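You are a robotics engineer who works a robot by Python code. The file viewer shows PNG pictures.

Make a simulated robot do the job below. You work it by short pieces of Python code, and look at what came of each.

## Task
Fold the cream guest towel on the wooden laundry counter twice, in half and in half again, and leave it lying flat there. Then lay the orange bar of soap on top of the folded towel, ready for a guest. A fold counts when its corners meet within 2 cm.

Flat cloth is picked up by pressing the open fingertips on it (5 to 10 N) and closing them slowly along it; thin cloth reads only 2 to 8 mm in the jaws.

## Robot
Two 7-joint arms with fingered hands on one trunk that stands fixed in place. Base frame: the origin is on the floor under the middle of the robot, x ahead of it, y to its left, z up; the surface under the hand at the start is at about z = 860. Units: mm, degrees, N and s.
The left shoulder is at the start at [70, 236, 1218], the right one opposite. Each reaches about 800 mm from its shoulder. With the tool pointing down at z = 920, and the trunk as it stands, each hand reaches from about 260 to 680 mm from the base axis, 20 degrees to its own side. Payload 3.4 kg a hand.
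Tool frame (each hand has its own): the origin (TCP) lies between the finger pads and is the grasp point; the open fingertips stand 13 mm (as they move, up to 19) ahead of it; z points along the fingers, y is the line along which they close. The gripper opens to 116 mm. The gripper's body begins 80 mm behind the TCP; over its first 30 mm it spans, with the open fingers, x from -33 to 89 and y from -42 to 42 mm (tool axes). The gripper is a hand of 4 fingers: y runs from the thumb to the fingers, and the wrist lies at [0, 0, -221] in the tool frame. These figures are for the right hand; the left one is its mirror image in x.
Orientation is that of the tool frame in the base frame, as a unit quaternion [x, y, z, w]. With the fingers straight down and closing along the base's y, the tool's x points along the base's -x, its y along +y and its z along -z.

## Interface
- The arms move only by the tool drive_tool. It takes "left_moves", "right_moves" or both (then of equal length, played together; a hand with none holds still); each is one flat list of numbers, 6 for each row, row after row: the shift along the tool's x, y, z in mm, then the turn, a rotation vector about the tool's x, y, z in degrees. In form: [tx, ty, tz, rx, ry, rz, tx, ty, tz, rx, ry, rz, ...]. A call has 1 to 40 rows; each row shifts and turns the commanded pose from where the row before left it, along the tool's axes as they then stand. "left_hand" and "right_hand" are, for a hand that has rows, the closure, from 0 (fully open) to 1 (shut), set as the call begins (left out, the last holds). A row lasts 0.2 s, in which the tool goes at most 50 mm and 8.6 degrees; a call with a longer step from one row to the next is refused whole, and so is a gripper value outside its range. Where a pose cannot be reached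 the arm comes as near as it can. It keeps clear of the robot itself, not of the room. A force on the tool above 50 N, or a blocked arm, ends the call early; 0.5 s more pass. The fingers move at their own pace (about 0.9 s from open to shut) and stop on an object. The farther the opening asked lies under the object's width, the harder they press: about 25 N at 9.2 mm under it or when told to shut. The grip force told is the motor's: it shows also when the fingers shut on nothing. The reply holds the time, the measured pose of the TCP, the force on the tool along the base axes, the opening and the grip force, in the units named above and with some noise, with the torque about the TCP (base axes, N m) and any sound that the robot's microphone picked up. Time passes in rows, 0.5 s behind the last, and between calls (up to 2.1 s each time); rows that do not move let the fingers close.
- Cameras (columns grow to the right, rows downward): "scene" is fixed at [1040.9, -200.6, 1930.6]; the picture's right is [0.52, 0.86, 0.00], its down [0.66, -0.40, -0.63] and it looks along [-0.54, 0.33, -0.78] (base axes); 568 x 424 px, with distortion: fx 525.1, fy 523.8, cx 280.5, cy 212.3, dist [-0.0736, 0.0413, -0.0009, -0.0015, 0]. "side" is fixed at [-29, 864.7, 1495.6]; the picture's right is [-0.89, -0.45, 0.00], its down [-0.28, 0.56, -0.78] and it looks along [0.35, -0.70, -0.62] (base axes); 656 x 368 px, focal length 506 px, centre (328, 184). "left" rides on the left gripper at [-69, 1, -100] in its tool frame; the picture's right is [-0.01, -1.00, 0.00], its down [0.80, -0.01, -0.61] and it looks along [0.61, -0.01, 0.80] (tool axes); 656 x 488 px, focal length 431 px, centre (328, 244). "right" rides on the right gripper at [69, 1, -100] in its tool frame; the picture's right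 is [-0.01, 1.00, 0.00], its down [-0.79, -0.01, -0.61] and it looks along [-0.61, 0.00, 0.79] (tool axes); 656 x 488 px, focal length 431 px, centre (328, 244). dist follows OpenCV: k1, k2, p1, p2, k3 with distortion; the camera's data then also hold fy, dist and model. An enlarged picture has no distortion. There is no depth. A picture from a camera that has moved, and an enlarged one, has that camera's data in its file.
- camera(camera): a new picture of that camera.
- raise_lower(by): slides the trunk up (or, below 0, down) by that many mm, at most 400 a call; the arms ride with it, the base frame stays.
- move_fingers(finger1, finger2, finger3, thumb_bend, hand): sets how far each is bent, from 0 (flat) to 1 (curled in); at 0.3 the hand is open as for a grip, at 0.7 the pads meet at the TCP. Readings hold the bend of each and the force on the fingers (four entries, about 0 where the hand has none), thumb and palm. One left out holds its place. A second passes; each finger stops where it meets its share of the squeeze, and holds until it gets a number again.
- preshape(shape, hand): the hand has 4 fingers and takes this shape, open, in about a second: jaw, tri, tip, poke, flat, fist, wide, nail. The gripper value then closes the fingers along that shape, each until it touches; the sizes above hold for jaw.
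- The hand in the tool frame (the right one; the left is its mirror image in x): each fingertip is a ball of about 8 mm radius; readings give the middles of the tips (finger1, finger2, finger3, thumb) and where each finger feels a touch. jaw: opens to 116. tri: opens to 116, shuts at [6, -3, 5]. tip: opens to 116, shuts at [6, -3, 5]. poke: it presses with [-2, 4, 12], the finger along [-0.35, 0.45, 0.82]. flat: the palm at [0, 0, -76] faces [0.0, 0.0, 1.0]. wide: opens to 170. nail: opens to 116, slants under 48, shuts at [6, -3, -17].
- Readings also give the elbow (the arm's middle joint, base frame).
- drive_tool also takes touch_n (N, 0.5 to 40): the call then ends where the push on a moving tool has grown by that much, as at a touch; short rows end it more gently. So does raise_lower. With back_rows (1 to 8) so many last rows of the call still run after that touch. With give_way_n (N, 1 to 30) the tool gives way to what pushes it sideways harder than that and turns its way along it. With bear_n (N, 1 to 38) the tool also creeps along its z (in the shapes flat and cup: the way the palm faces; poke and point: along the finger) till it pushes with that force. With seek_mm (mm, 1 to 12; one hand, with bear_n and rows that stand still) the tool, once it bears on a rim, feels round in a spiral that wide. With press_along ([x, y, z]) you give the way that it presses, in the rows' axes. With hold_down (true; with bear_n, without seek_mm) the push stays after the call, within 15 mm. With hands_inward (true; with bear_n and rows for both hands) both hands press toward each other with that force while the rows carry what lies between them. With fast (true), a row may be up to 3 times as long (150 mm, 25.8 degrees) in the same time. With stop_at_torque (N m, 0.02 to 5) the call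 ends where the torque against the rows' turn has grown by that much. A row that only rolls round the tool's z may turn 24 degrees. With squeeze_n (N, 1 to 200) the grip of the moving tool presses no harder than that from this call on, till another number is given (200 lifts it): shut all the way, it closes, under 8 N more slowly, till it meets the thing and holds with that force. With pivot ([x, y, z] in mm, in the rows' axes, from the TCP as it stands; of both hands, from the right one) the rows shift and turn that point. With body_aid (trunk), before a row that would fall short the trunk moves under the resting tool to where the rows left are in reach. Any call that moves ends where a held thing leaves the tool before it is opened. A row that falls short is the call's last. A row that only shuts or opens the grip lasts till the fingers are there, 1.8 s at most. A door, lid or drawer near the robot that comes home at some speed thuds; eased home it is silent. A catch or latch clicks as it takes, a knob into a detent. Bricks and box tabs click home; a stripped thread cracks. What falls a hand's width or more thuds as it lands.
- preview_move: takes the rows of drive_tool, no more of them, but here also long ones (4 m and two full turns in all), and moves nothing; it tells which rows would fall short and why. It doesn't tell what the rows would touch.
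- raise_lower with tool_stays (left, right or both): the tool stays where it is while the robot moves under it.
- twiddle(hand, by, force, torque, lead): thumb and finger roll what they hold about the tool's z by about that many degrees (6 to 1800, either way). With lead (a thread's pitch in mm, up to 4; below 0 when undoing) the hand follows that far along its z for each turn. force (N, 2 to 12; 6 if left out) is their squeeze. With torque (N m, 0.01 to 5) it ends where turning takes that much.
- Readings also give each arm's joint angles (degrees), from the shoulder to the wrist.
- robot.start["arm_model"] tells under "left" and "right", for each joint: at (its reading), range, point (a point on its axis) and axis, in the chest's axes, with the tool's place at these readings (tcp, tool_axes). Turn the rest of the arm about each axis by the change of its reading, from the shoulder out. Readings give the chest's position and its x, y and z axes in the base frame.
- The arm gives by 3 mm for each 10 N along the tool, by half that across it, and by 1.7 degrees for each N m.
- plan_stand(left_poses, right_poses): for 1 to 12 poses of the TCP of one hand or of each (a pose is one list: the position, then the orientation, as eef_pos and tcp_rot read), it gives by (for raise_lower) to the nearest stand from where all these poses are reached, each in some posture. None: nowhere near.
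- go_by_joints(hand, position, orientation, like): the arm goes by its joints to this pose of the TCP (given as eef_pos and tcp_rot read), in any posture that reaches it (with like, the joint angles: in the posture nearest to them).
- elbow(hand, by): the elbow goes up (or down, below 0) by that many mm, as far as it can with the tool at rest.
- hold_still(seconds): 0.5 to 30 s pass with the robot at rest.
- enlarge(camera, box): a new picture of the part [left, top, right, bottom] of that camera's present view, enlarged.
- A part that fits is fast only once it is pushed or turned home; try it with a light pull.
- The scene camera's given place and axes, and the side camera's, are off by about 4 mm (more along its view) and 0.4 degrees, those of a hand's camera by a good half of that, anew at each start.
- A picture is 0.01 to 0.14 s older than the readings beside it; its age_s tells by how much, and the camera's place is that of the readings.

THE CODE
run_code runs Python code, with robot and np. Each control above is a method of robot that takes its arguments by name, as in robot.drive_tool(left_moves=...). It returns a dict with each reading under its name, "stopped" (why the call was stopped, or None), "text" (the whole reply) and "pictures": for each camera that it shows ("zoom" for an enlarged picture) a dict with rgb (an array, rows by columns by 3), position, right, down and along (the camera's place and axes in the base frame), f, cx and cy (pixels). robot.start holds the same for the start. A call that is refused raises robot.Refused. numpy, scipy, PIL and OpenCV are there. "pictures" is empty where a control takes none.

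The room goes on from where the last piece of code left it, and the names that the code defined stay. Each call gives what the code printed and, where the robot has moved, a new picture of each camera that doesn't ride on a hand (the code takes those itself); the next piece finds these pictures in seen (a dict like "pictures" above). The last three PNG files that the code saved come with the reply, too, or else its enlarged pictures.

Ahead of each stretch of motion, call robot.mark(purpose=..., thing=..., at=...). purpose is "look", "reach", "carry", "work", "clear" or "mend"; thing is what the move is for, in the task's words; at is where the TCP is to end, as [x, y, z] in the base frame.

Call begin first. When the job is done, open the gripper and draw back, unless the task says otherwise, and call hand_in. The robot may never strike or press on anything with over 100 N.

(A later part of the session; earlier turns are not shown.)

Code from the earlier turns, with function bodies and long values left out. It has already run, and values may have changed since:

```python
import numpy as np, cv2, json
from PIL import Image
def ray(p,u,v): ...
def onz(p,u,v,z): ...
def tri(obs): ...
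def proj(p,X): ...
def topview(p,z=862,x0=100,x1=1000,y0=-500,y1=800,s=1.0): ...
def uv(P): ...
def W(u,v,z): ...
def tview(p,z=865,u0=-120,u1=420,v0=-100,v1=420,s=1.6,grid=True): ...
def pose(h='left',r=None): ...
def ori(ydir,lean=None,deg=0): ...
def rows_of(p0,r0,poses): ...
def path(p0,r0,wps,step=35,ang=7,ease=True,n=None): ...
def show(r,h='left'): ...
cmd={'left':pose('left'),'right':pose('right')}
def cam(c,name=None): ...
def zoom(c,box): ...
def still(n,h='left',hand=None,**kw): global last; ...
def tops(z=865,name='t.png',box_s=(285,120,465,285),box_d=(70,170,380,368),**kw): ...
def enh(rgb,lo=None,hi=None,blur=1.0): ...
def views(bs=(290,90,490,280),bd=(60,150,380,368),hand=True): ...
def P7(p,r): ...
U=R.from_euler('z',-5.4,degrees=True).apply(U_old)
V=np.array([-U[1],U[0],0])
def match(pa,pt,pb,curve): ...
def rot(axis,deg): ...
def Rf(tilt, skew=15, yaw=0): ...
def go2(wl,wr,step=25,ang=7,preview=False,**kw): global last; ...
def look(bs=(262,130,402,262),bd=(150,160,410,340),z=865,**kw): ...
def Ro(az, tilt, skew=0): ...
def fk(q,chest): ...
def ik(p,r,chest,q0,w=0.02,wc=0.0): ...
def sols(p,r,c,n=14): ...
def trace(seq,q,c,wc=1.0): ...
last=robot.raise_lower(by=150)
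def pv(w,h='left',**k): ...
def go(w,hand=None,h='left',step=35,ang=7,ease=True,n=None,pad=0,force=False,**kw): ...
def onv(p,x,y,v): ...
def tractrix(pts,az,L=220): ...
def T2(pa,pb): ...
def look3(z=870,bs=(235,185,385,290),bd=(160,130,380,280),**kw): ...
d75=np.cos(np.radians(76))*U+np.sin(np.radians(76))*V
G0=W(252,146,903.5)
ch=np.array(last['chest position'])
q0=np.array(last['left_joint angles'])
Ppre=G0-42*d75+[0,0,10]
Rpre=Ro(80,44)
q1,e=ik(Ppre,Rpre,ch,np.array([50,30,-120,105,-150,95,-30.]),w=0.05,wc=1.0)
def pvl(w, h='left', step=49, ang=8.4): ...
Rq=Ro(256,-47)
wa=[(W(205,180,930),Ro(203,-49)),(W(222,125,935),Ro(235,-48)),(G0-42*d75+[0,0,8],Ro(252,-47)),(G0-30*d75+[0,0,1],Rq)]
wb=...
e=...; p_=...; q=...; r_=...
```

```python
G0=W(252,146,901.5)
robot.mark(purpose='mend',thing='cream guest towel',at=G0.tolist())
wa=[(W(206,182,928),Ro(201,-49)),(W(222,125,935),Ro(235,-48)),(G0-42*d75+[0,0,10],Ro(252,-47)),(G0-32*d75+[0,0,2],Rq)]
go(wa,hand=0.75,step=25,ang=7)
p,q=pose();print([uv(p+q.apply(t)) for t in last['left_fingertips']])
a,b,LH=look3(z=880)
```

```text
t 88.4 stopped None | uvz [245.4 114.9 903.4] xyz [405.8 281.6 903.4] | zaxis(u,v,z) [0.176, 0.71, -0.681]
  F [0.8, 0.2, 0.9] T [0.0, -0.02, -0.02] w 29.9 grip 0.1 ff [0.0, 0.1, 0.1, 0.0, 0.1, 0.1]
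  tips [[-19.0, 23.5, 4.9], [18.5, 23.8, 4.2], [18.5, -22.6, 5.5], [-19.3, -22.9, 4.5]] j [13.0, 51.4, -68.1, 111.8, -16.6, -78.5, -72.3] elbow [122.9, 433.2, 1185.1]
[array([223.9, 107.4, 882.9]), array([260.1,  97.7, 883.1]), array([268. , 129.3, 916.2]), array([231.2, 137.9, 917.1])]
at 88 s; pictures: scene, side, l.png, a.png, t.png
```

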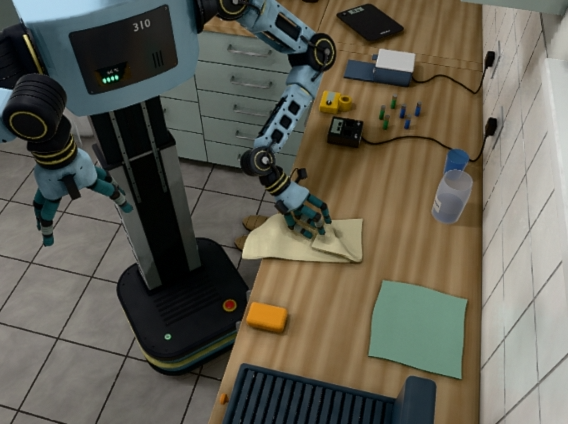

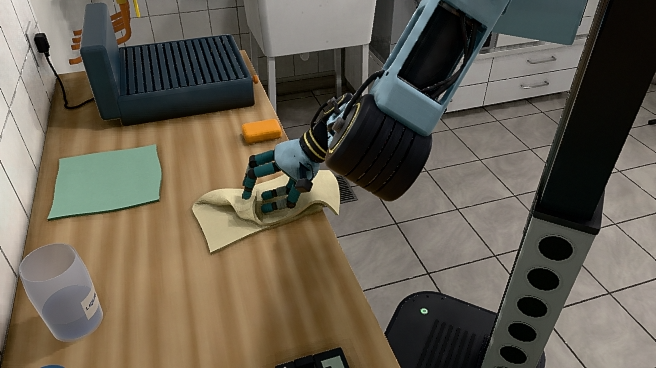

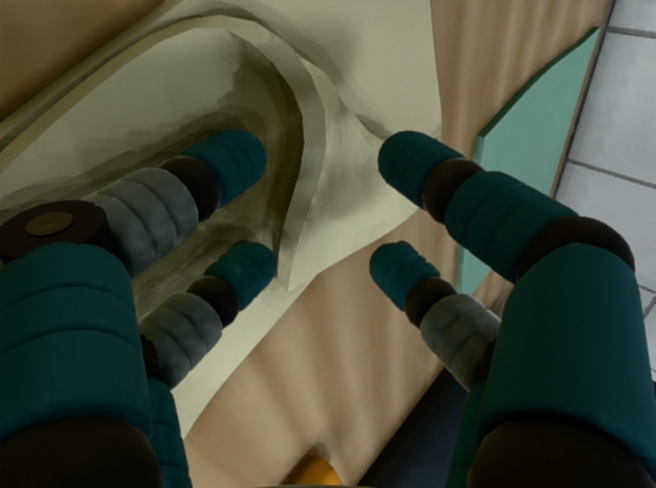

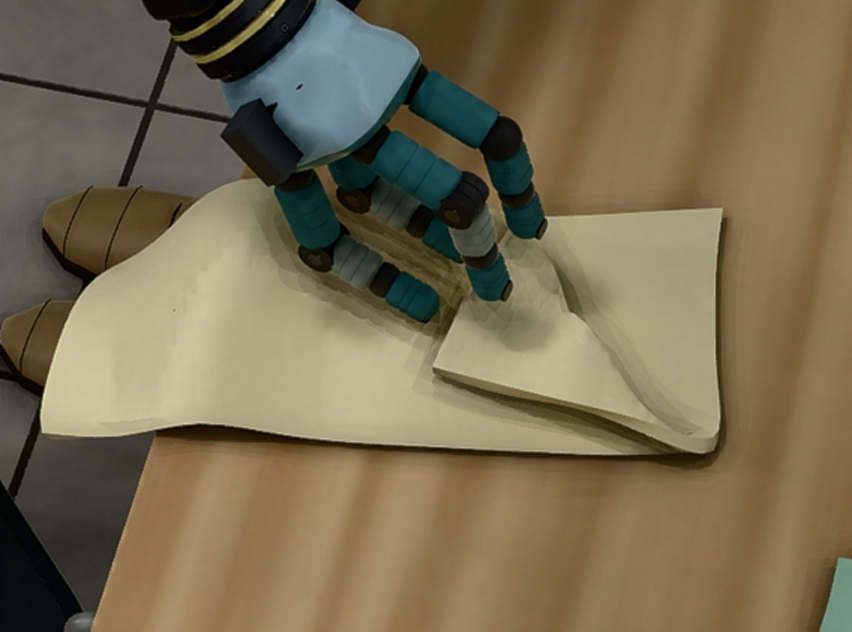

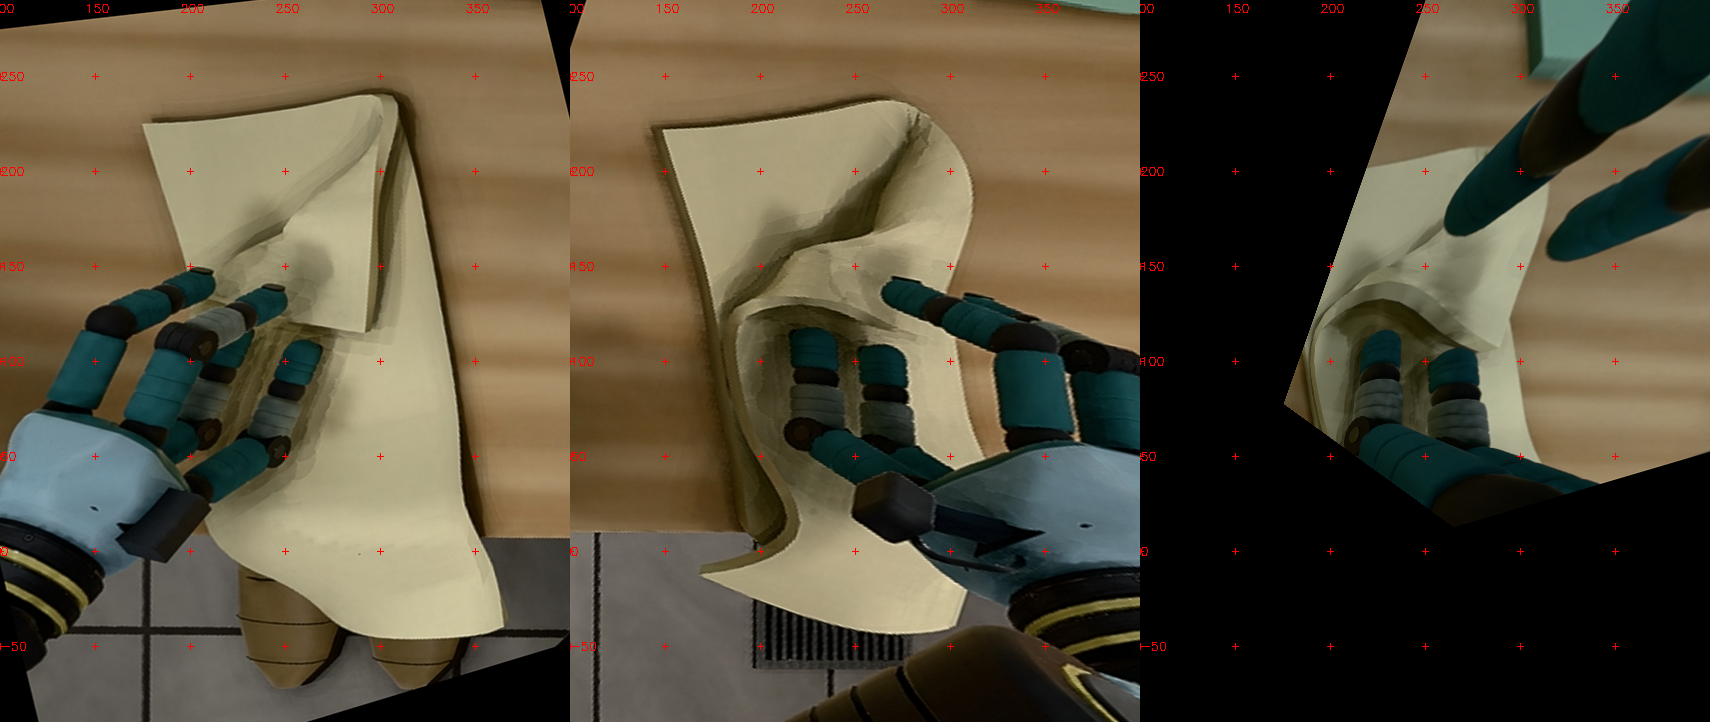

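```python
p,q=cmd['left']
go([(p+6*d75-3*U+[0,0,-3.5],q),(p+31*d75-4*U+[0,0,-3.5],q)],step=9)
p,q=pose();print([uv(p+q.apply(t)) for t in last['left_fingertips']])
LH=cam('left','l.png');b=zoom('side',[200,150,320,240]);Image.fromarray(b['rgb']).save('b.png')
```

```text
t 90.0 stopped None | uvz [247.4 144.5 898.9] xyz [428.1 301.2 898.9] | zaxis(u,v,z) [0.175, 0.712, -0.68]
  F [0.3, -0.5, 0.0] T [-0.01, -0.01, -0.01] w 29.9 grip 0.0 ff [0.0, 0.1, 0.0, 0.0, 0.1, 0.1]
  tips [[-19.0, 23.5, 4.9], [18.5, 23.8, 4.2], [18.5, -22.6, 5.5], [-19.3, -22.9, 4.5]] j [14.8, 52.2, -66.6, 108.0, -14.1, -74.1, -73.5] elbow [131.0, 434.8, 1188.1]
[array([226. , 137.1, 878.4]), array([262.2, 127.3, 878.6]), array([270.1, 158.9, 911.7]), array([233.3, 167.5, 912.7])]
at 90 s; pictures: scene, side, l.png, b.png
```

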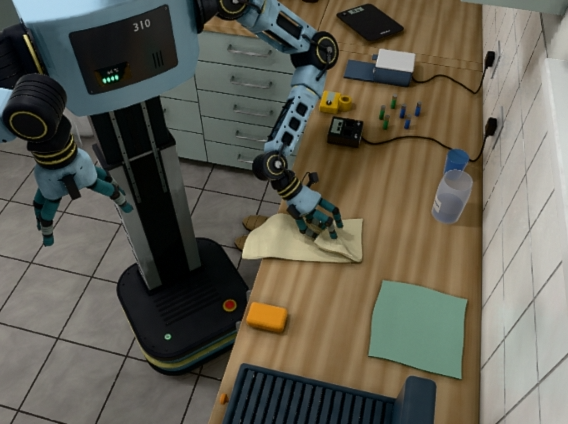

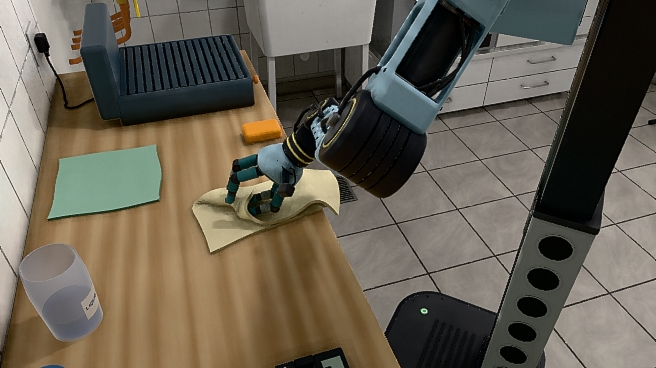

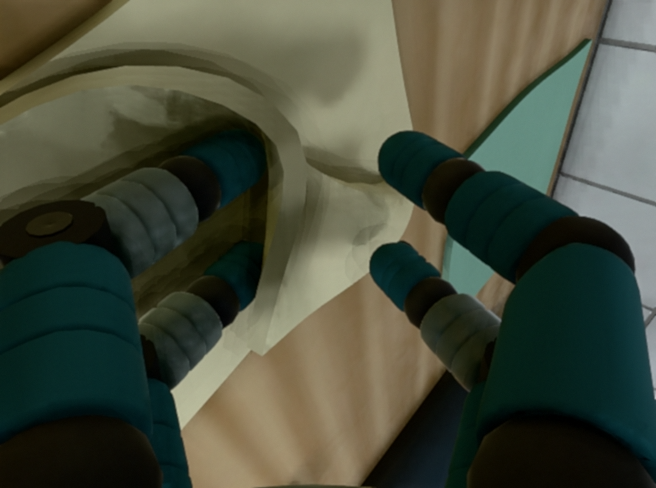

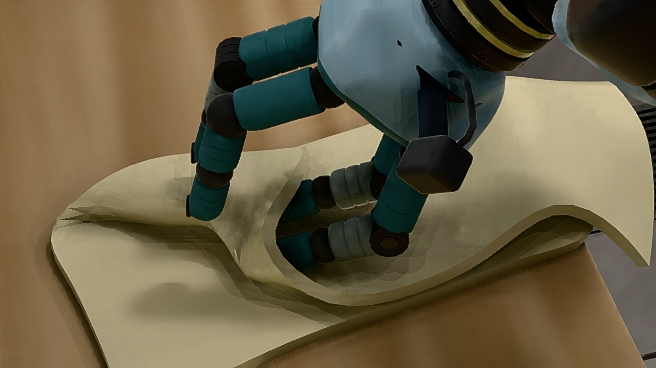

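```python
still(7,hand=1.0,squeeze_n=7.5)
LH=cam('left','l.png');b=zoom('side',[200,150,320,240]);Image.fromarray(b['rgb']).save('b.png')
a=zoom('scene',[300,205,372,268]);Image.fromarray(a['rgb']).save('a.png')
```

```text
t 92.3 stopped None | uvz [247.2 145.  898.4] xyz [428.3 301.7 898.4] | zaxis(u,v,z) [0.175, 0.712, -0.68]
  F [0.6, -0.8, 0.6] T [0.03, -0.01, 0.0] w 0.0 grip 7.3 ff [0.0, 0.0, 0.1, 0.0, 0.1, 0.0]
  tips [[-18.8, 8.8, 5.7], [19.0, 10.6, 7.2], [18.9, -6.9, 7.0], [-19.5, -8.8, 5.6]] j [14.8, 52.2, -66.6, 107.8, -14.0, -73.9, -73.5] elbow [131.0, 434.8, 1188.1]
at 92 s; pictures: scene, side, l.png, b.png, a.png
```

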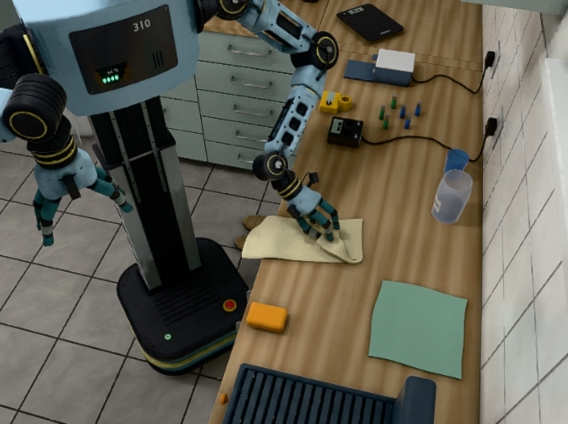

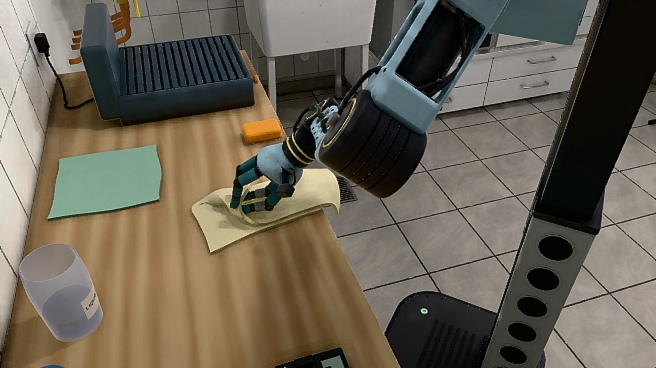

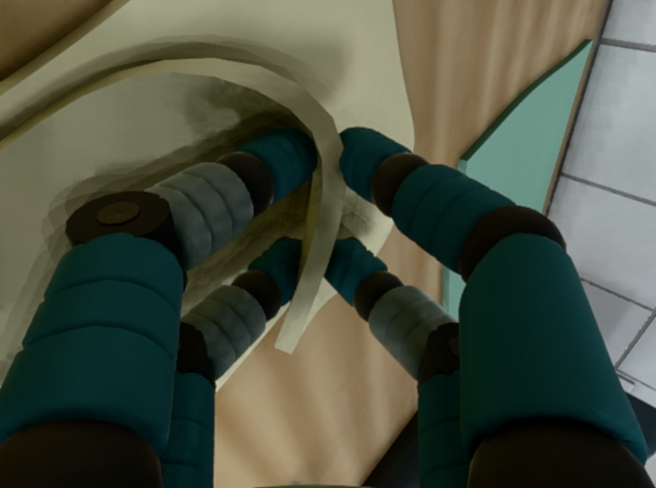

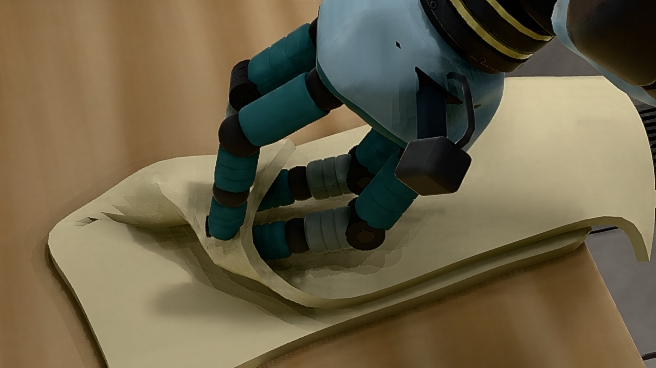

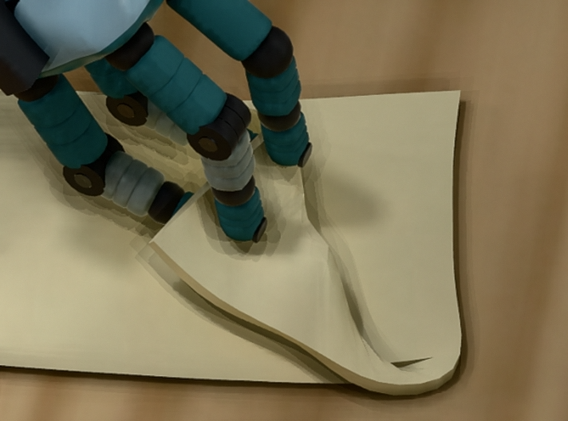

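```python
X,e=tri([(LH,284,350),(a,152,243),(b,290,143)]);p,q=pose();print(uv(X),e,'in tool',q.inv().apply(X-p))
robot.mark(purpose='work',thing='cream guest towel',at=W(192,182,893).tolist())
go([(W(226,162,920),Ro(313,-6)),(W(200,176,903),Ro(362,32))],step=12,ang=6.5)
a,b,LH=look3(z=870)
```

```text
[285.6 122.5 894.8] [3.5628872663833984, 2.9653410750614024, 0.629293745370298] in tool [42.6 11.1 -6.8]
t 98.1 stopped None | uvz [202.1 175.9 901.1] xyz [418.  355.4 901.1] | zaxis(u,v,z) [0.525, 0.02, -0.851]
  F [1.3, -0.1, 0.0] T [-0.01, -0.02, -0.03] w 0.0 grip 8.0 ff [0.0, 0.0, 0.0, 0.0, 0.0, 0.1]
  tips [[-19.0, 11.7, 7.2], [18.4, 7.9, 5.6], [18.9, -6.9, 7.0], [-16.5, -7.9, 4.4]] j [-17.5, 54.9, -6.7, 96.2, 74.9, -45.7, -45.8] elbow [49.1, 454.8, 1207.0]
at 100 s; pictures: scene, side, l.png, a.png, t.png
```

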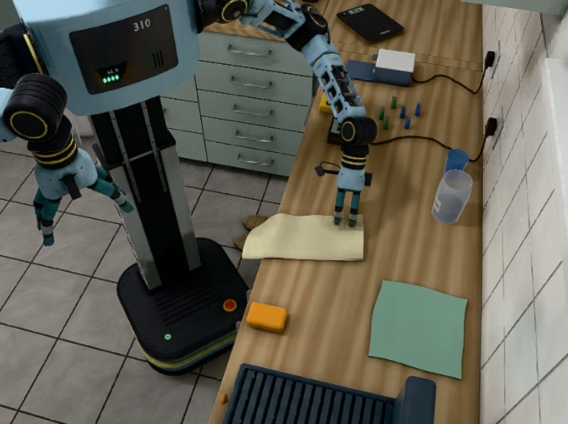

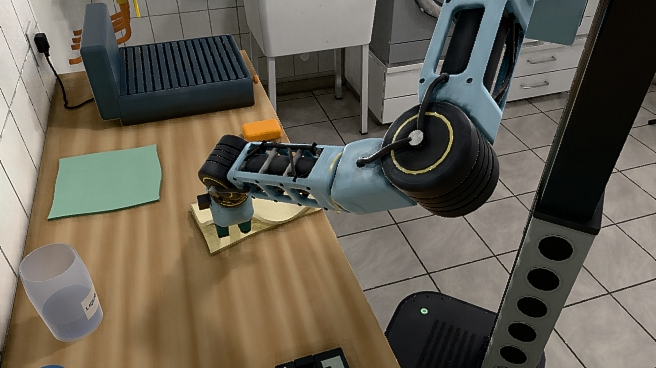

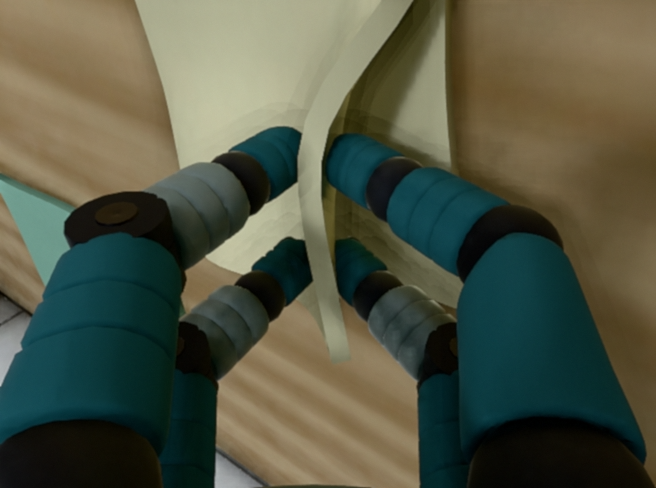

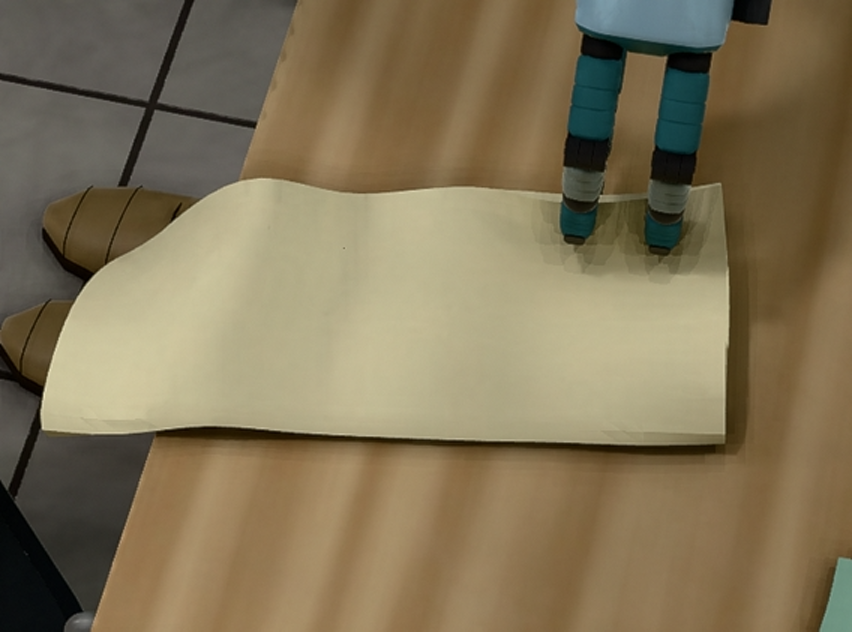

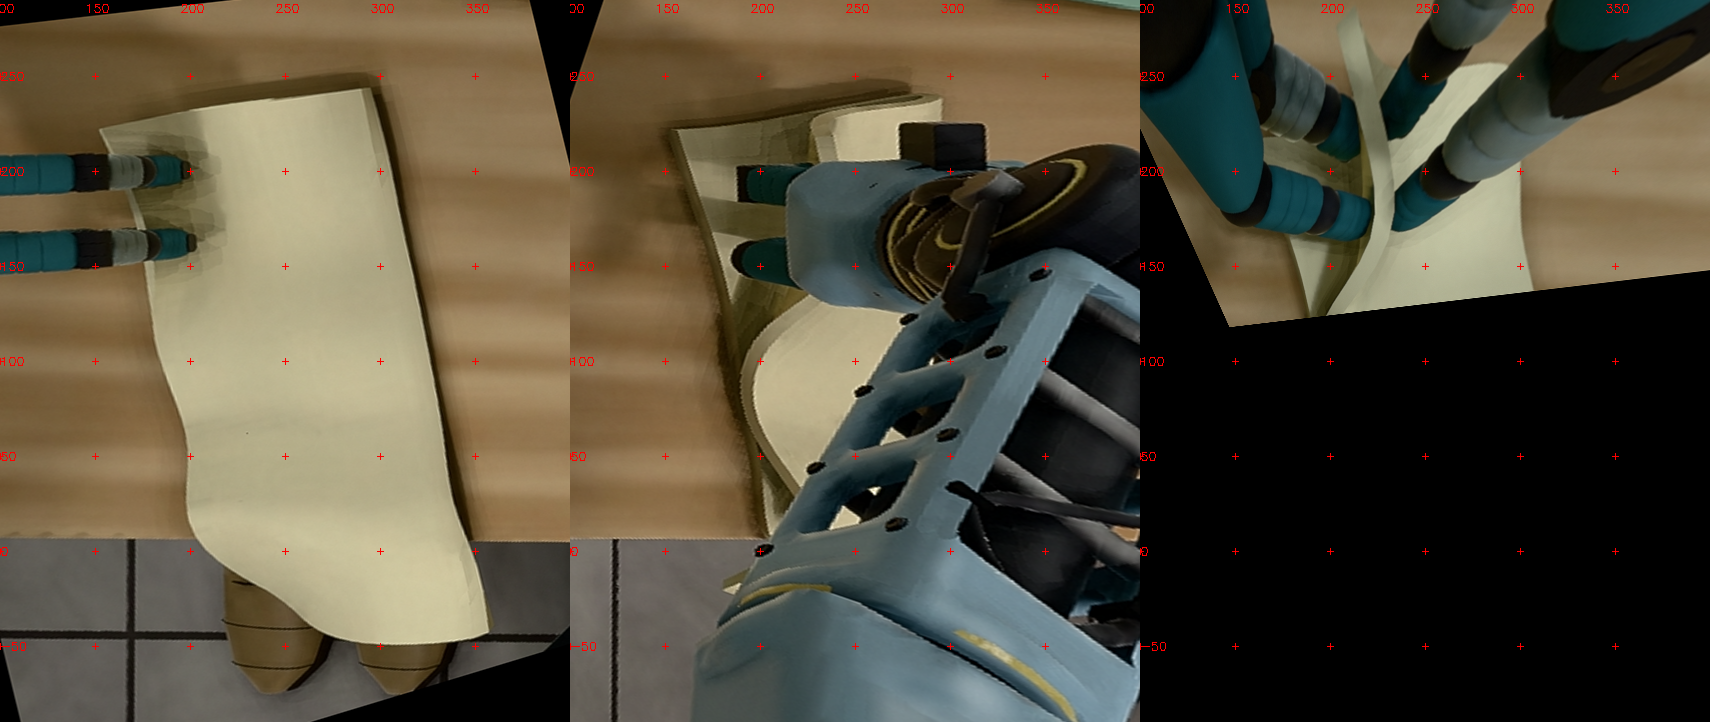

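```python
X,e=tri([(LH,340,361),(a,721/1.5,183/1.5)]);p,q=pose();print(uv(X),e,'in tool',q.inv().apply(X-p))
go([(W(179,180,892),Ro(371,47))],step=10,ang=5)
a,b,LH=look3(z=866,u0=110,u1=360,v0=60,v1=280,s=2.4)
```

```text
[188.  221.7 911.1] [1.3253342071781438, 1.3253342071782819] in tool [ 46.3  -5.4 -15.1]
t 102.0 stopped None | uvz [179.9 180.5 890.6] xyz [405.4 374.3 890.6] | zaxis(u,v,z) [0.715, 0.144, -0.684]
  F [0.0, 0.5, 0.0] T [0.02, 0.0, -0.06] w 0.0 grip 8.0 ff [0.0, 0.0, 0.0, 0.0, 0.0, 0.0]
  tips [[-19.0, 11.7, 7.2], [18.4, 7.9, 5.6], [18.9, -6.9, 7.0], [-16.2, -6.7, 4.7]] j [-28.9, 44.3, 5.2, 91.8, 93.7, -35.1, -69.3] elbow [0.9, 427.2, 1184.3]
at 102 s; pictures: scene, side, l.png, a.png, t.png
```

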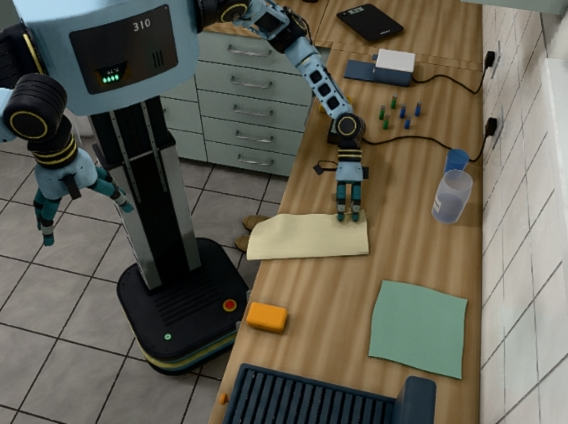

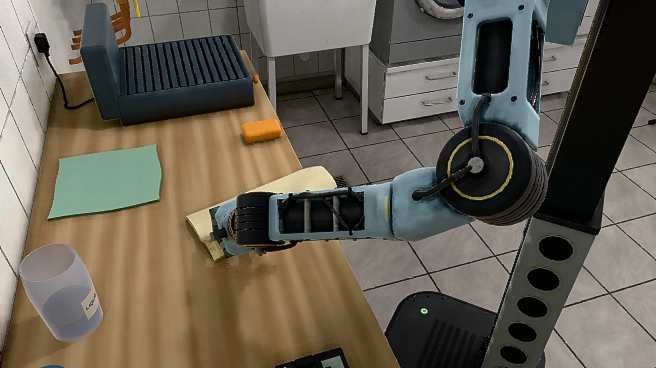

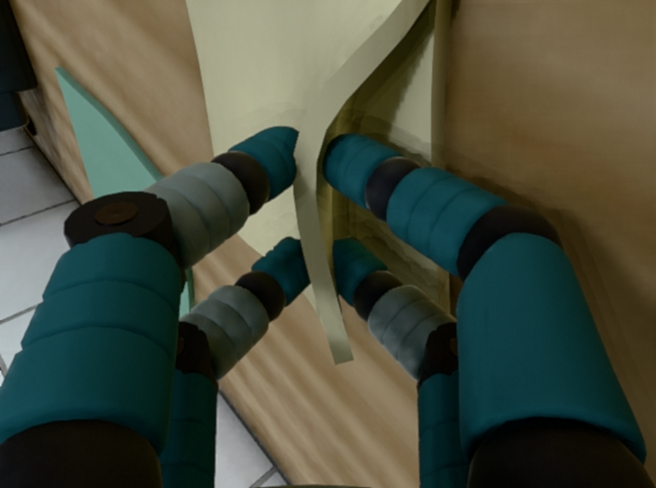

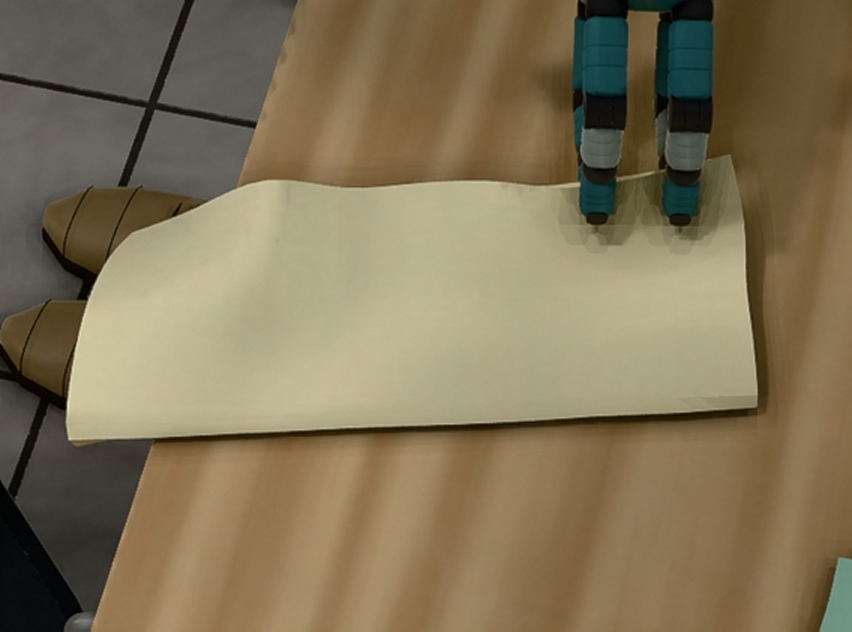

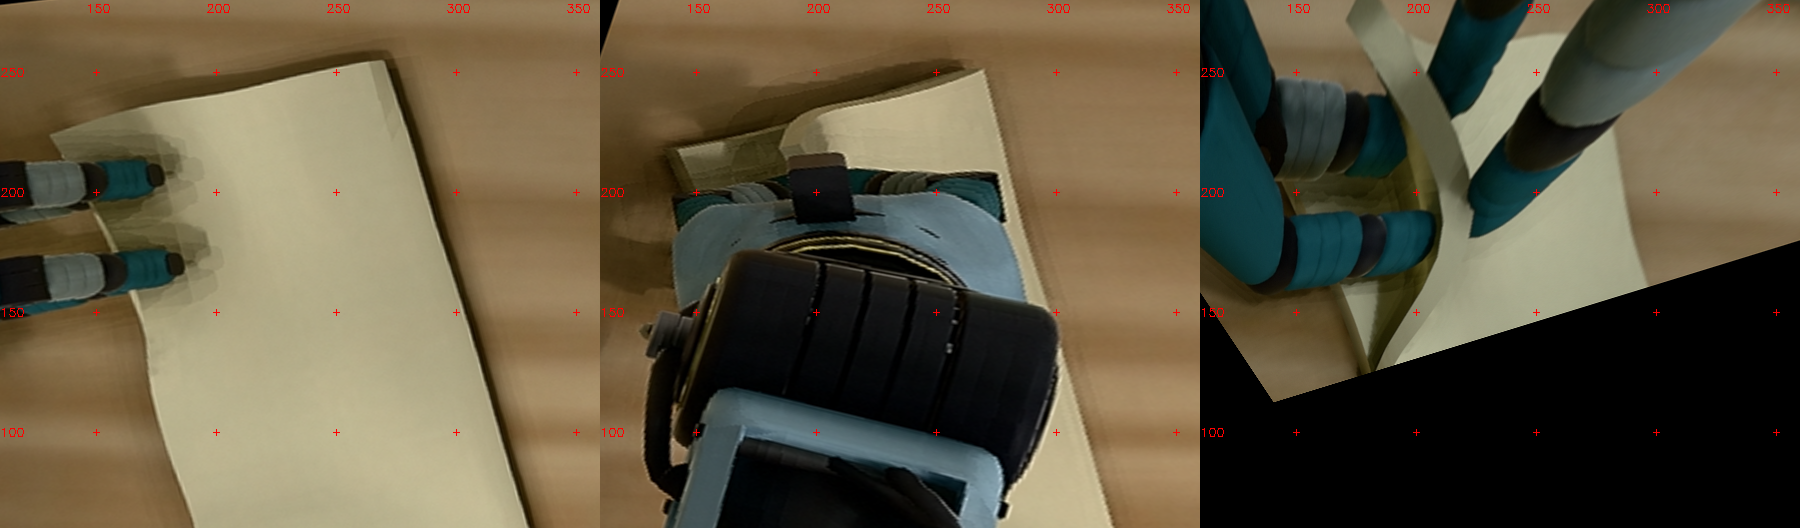

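```python
robot.mark(purpose='clear',thing='cream guest towel',at=W(135,168,905).tolist())
go([(W(168,177,895),Ro(371,47)),(W(138,168,900),Ro(371,47))],hand=0.85,step=12,ang=5)
a,b,LH=look3(z=868)
w=[(W(135,130,945),Ro(25,45)),(W(200,0,955),Ro(65,46)),(W(275,-75,915),Ro(95,50)),(W(296,-88,880),Ro(103,54))]
print(pv(w))
```

```text
t 103.7 stopped None | uvz [138.8 169.4 900.2] xyz [368.3 395.3 900.2] | zaxis(u,v,z) [0.715, 0.142, -0.685]
  F [-0.4, -1.0, 0.3] T [0.01, 0.02, 0.0] w 18.1 grip 0.0 ff [0.0, 0.0, 0.1, 0.0, 0.0, 0.0]
  tips [[-18.4, 16.4, 5.2], [19.2, 17.3, 3.5], [19.2, -17.0, 4.8], [-18.4, -16.3, 3.1]] j [-38.5, 43.1, 14.0, 94.9, 98.8, -37.7, -75.5] elbow [-30.9, 430.1, 1200.6]
left hand would fall short: row 8 (row 8: the arm would meet the robot's body; short by 16.0 mm and 4.0 degrees; another posture of the arm reaches the last pose; with body_aid the robot looks for a place from which the rows are in reach)
at 104 s; pictures: scene, side, l.png, a.png, t.png
```

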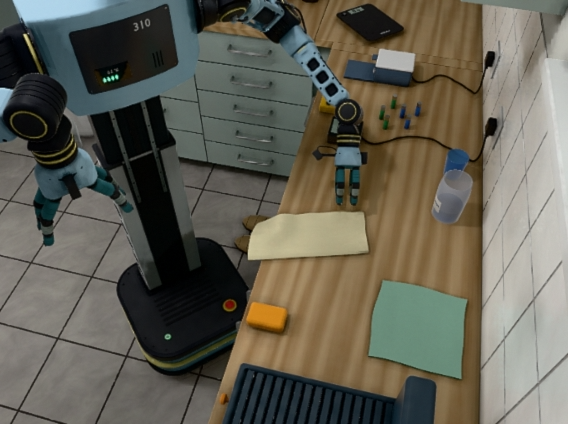

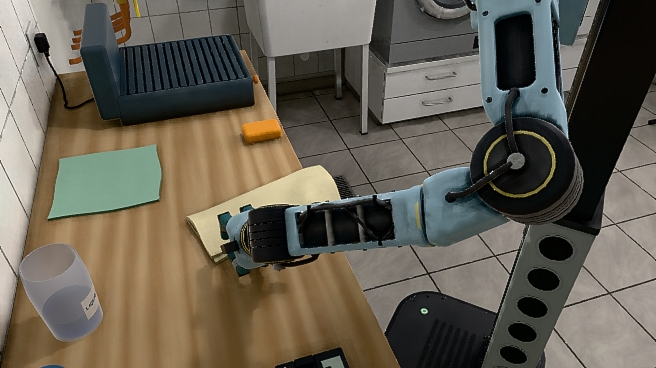

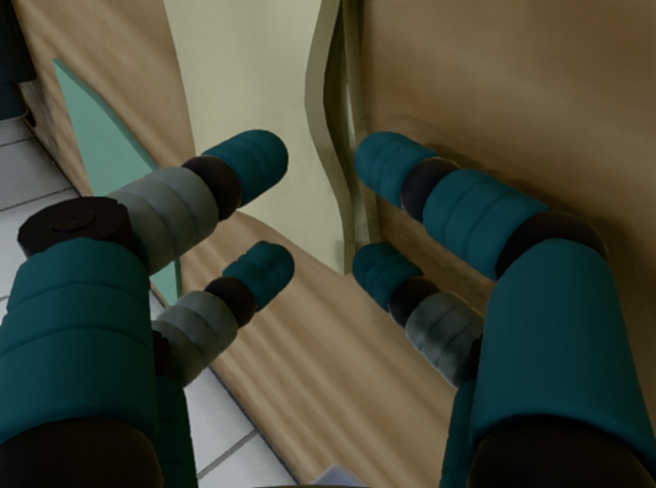

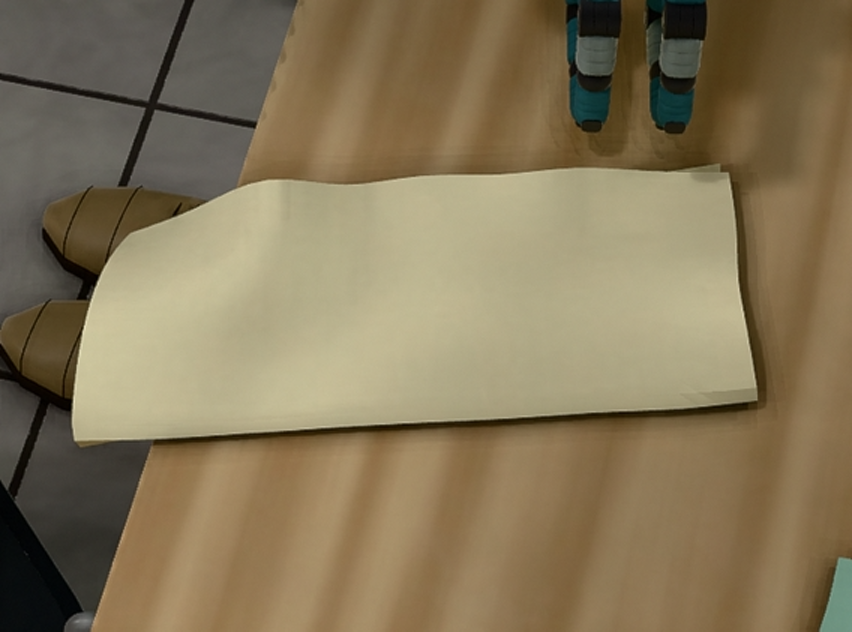

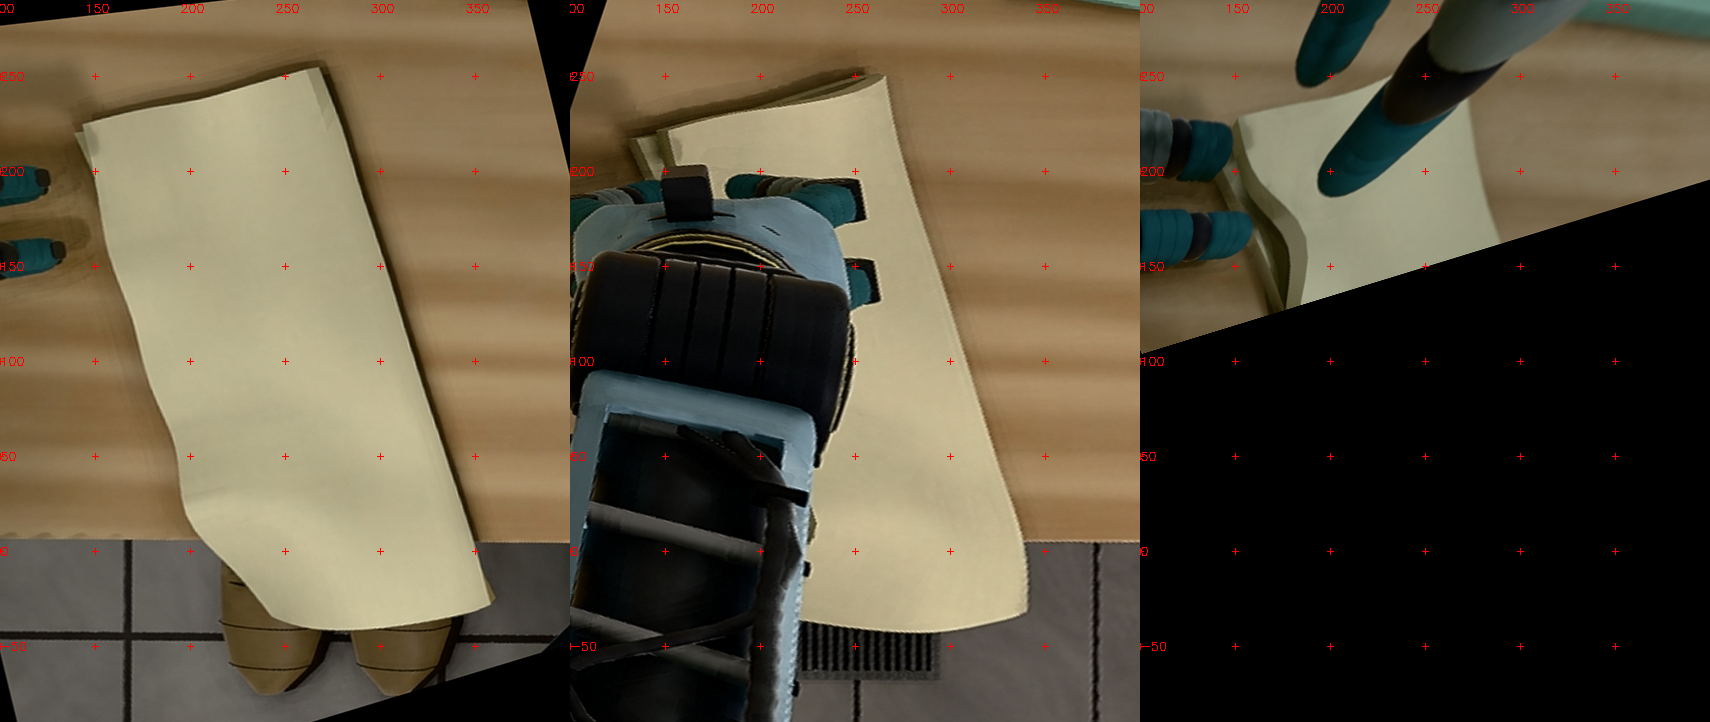

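```python
cands={
'a':[(W(150,150,945),Ro(35,42)),(W(230,60,955),Ro(80,42)),(W(288,-50,930),Ro(102,48)),(W(298,-85,885),Ro(103,53))],
'b':[(W(150,150,945),Ro(35,35)),(W(240,50,955),Ro(85,35)),(W(290,-50,930),Ro(104,45)),(W(298,-85,885),Ro(105,52))],
'c':[(W(150,150,945),Ro(40,40)),(W(240,70,955),Ro(95,45)),(W(290,-45,930),Ro(102,52)),(W(296,-80,885),Ro(100,56))],
}
for k,w in cands.items(): print(k,pv(w))
ch=np.array(last['chest position']);q=np.array(last['left_joint angles']);p_,r_=cmd['left']
for P_,R_ in cands['a']+[(W(290,-10,872),Ro(100,54)),(W(250,105,1000),Ro(107,5)),(W(212,220,900),Ro(107,-25))]:
    for pp,rr in path(p_,r_,[(P_,R_)],ease=False): q,e=ik(pp,rr,ch,q,w=0.05,wc=1.0)
    p_,r_=P_,R_;print(uv(P_),q,round(e,1),fk(q,ch)[2][3],fk(q,ch)[2][5])
```

```text
a left hand would fall short: row 10 (row 10: the arm would meet the robot's body; short by 16.0 mm and 5.0 degrees; another posture of the arm reaches the last pose; with body_aid the robot looks for a place from which the rows are in reach)
b every row is in reach
c left hand would fall short: row 11 (row 11: the arm would meet the robot's body; short by 15.0 mm and 6.0 degrees; another posture of the arm reaches the last pose; with body_aid the robot looks for a place from which the rows are in reach)
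[150. 150. 945.] [-43.8  25.   21.2 119.9  46.8 -42.  -21. ] 0.1 [ -78.8  360.7 1174.3] [ 216.6  398.6 1109.5]
[230.  60. 955.] [-38.4 -19.4  -6.7 127.8 -42.7 -53.5  36.5] 0.0 [ -66.9  141.8 1149.4] [ 235.4  167.7 1119.5]
[288. -50. 930.] [-29.4 -18.2 -31.6 101.6 -77.6 -80.6  89.4] 0.0 [ -33.4  136.4 1133.9] [ 231.3   -4.1 1078.1]
[298. -85. 885.] [-22.3 -16.7 -36.6  82.5 -79.5 -86.4 106.2] 0.0 [  -5.7  141.1 1121.7] [ 209.8  -48.  1018.2]
[290. -10. 872.] [-16.7  -7.6 -33.3  85.3 -70.4 -81.7 101.7] 0.0 [  16.3  184.3 1103.9] [ 247.8   14.1 1002. ]
[ 250.  105. 1000.] [   4.2   -9.4    8.5  115.8  -15.3 -115.    47.2] 0.1 [ 118.8  195.5 1101.1] [ 393.1  254.1 1220.5]
[212. 220. 900.] [  35.    13.9   28.8   45.3    7.3 -103.6   32.7] 0.1 [ 241.5  314.9 1169. ] [ 499.3  462.5 1100.7]
at 104 s; pictures: scene, side
```

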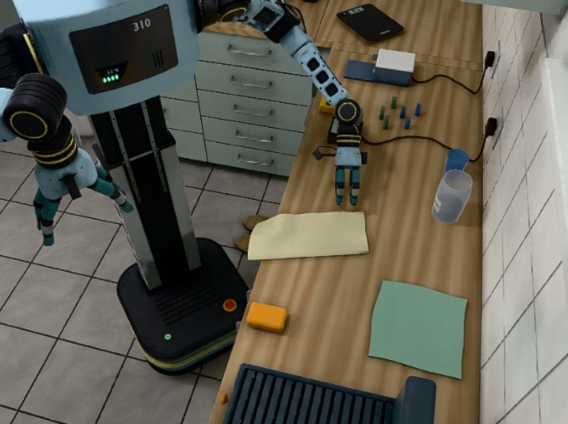

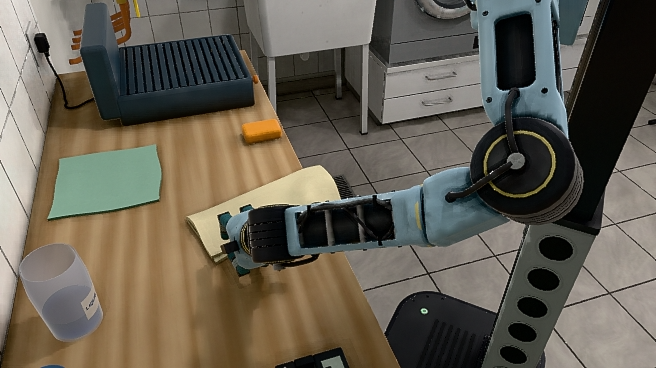

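```python
tail=[(W(290,-12,872),Ro(100,54)),(W(280,15,945),Ro(105,35)),(W(252,100,1000),Ro(107,8)),(W(228,175,960),Ro(107,-12)),(W(214,218,905),Ro(107,-25))]
def pvw(w): return robot.preview_move(left_moves=rows_of(*cmd['left'],w))['text'].split('\n')[0]
print(pvl(cands['b']+tail))
print(pvw(cands['b']+tail))
```

```text
left hand would fall short: row 14 (row 14: the arm would meet the robot's body; short by 11.0 mm and 1.0 degrees; another posture of the arm reaches the last pose; with body_aid the robot looks for a place from which the rows are in reach)
every row is in reach
at 104 s; pictures: scene, side
```

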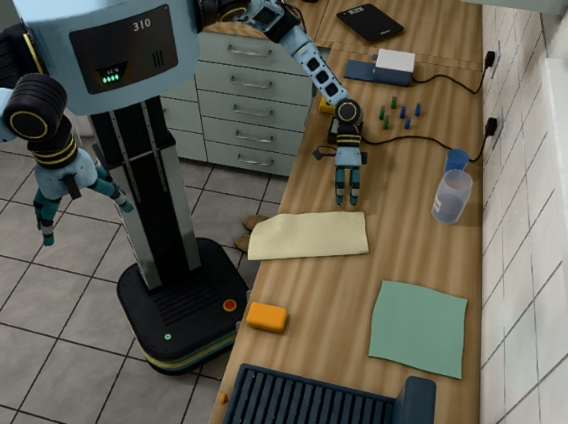

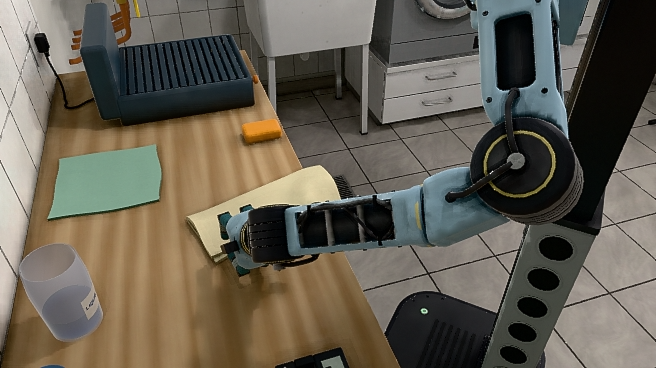

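```python
cands={
'd':[(W(160,155,940),Ro(35,32)),(W(245,60,945),Ro(85,25)),(W(292,-45,925),Ro(105,40)),(W(298,-80,882),Ro(105,52))],
'e':[(W(170,160,935),Ro(40,35)),(W(255,70,940),Ro(90,28)),(W(295,-45,922),Ro(108,42)),(W(300,-80,882),Ro(106,52))],
'f':[(W(160,150,940),Ro(30,25)),(W(245,50,945),Ro(80,15)),(W(292,-45,925),Ro(105,36)),(W(298,-80,882),Ro(105,52))],
}
for k,w in cands.items(): print(k,pv(w)[:110],'|',pvl(w+tail)[:110])
```

```text
d every row is in reach | left hand would fall short: row 24, 25 (row 24: the arm would meet the robot's body; short by 11.0 mm and 3.0 
e every row is in reach | left hand would fall short: row 24, 25 (row 24: the arm would meet the robot's body; short by 9.0 mm and 2.0 d
f every row is in reach | every row is in reach
at 104 s; pictures: scene, side
```

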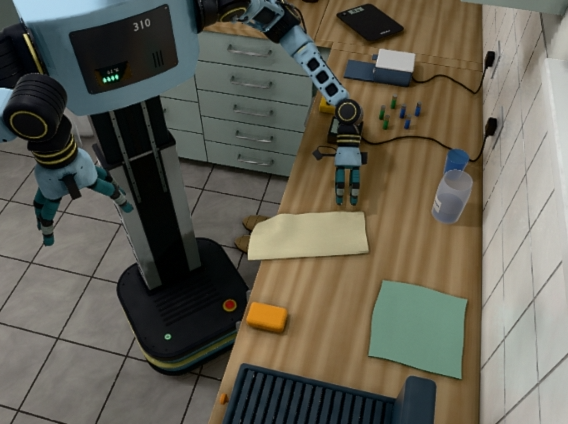

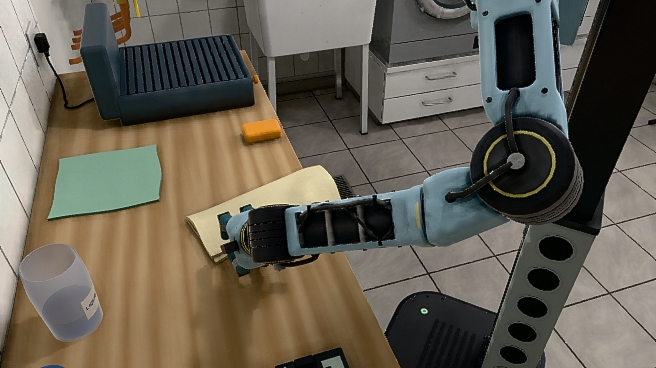

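```python
robot.mark(purpose='reach',thing='cream guest towel',at=W(290,-12,872).tolist())
go(cands['f'],hand=0.64)
LH=cam('left','l.png')
a=zoom('scene',[225,195,325,275]);Image.fromarray(a['rgb']).save('a.png')
b=zoom('side',[260,140,400,240]);Image.fromarray(b['rgb']).save('b.png')
```

```text
t 109.1 stopped None | uvz [298.8 -79.1 881.6] xyz [307.4 106.1 881.6] | zaxis(u,v,z) [-0.203, 0.762, -0.615]
  F [0.7, 0.7, -0.2] T [0.0, -0.03, -0.02] w 42.1 grip 0.0 ff [0.1, 0.0, 0.0, 0.1, 0.0, 0.1]
  tips [[-18.2, 28.8, 5.4], [18.8, 29.4, 3.6], [19.0, -29.2, 4.5], [-18.3, -29.1, 5.5]] j [-7.7, -3.5, -53.1, 82.2, -55.8, -102.6, 113.0] elbow [50.9, 195.1, 1093.0]
at 109 s; pictures: scene, side, l.png, a.png, b.png
```

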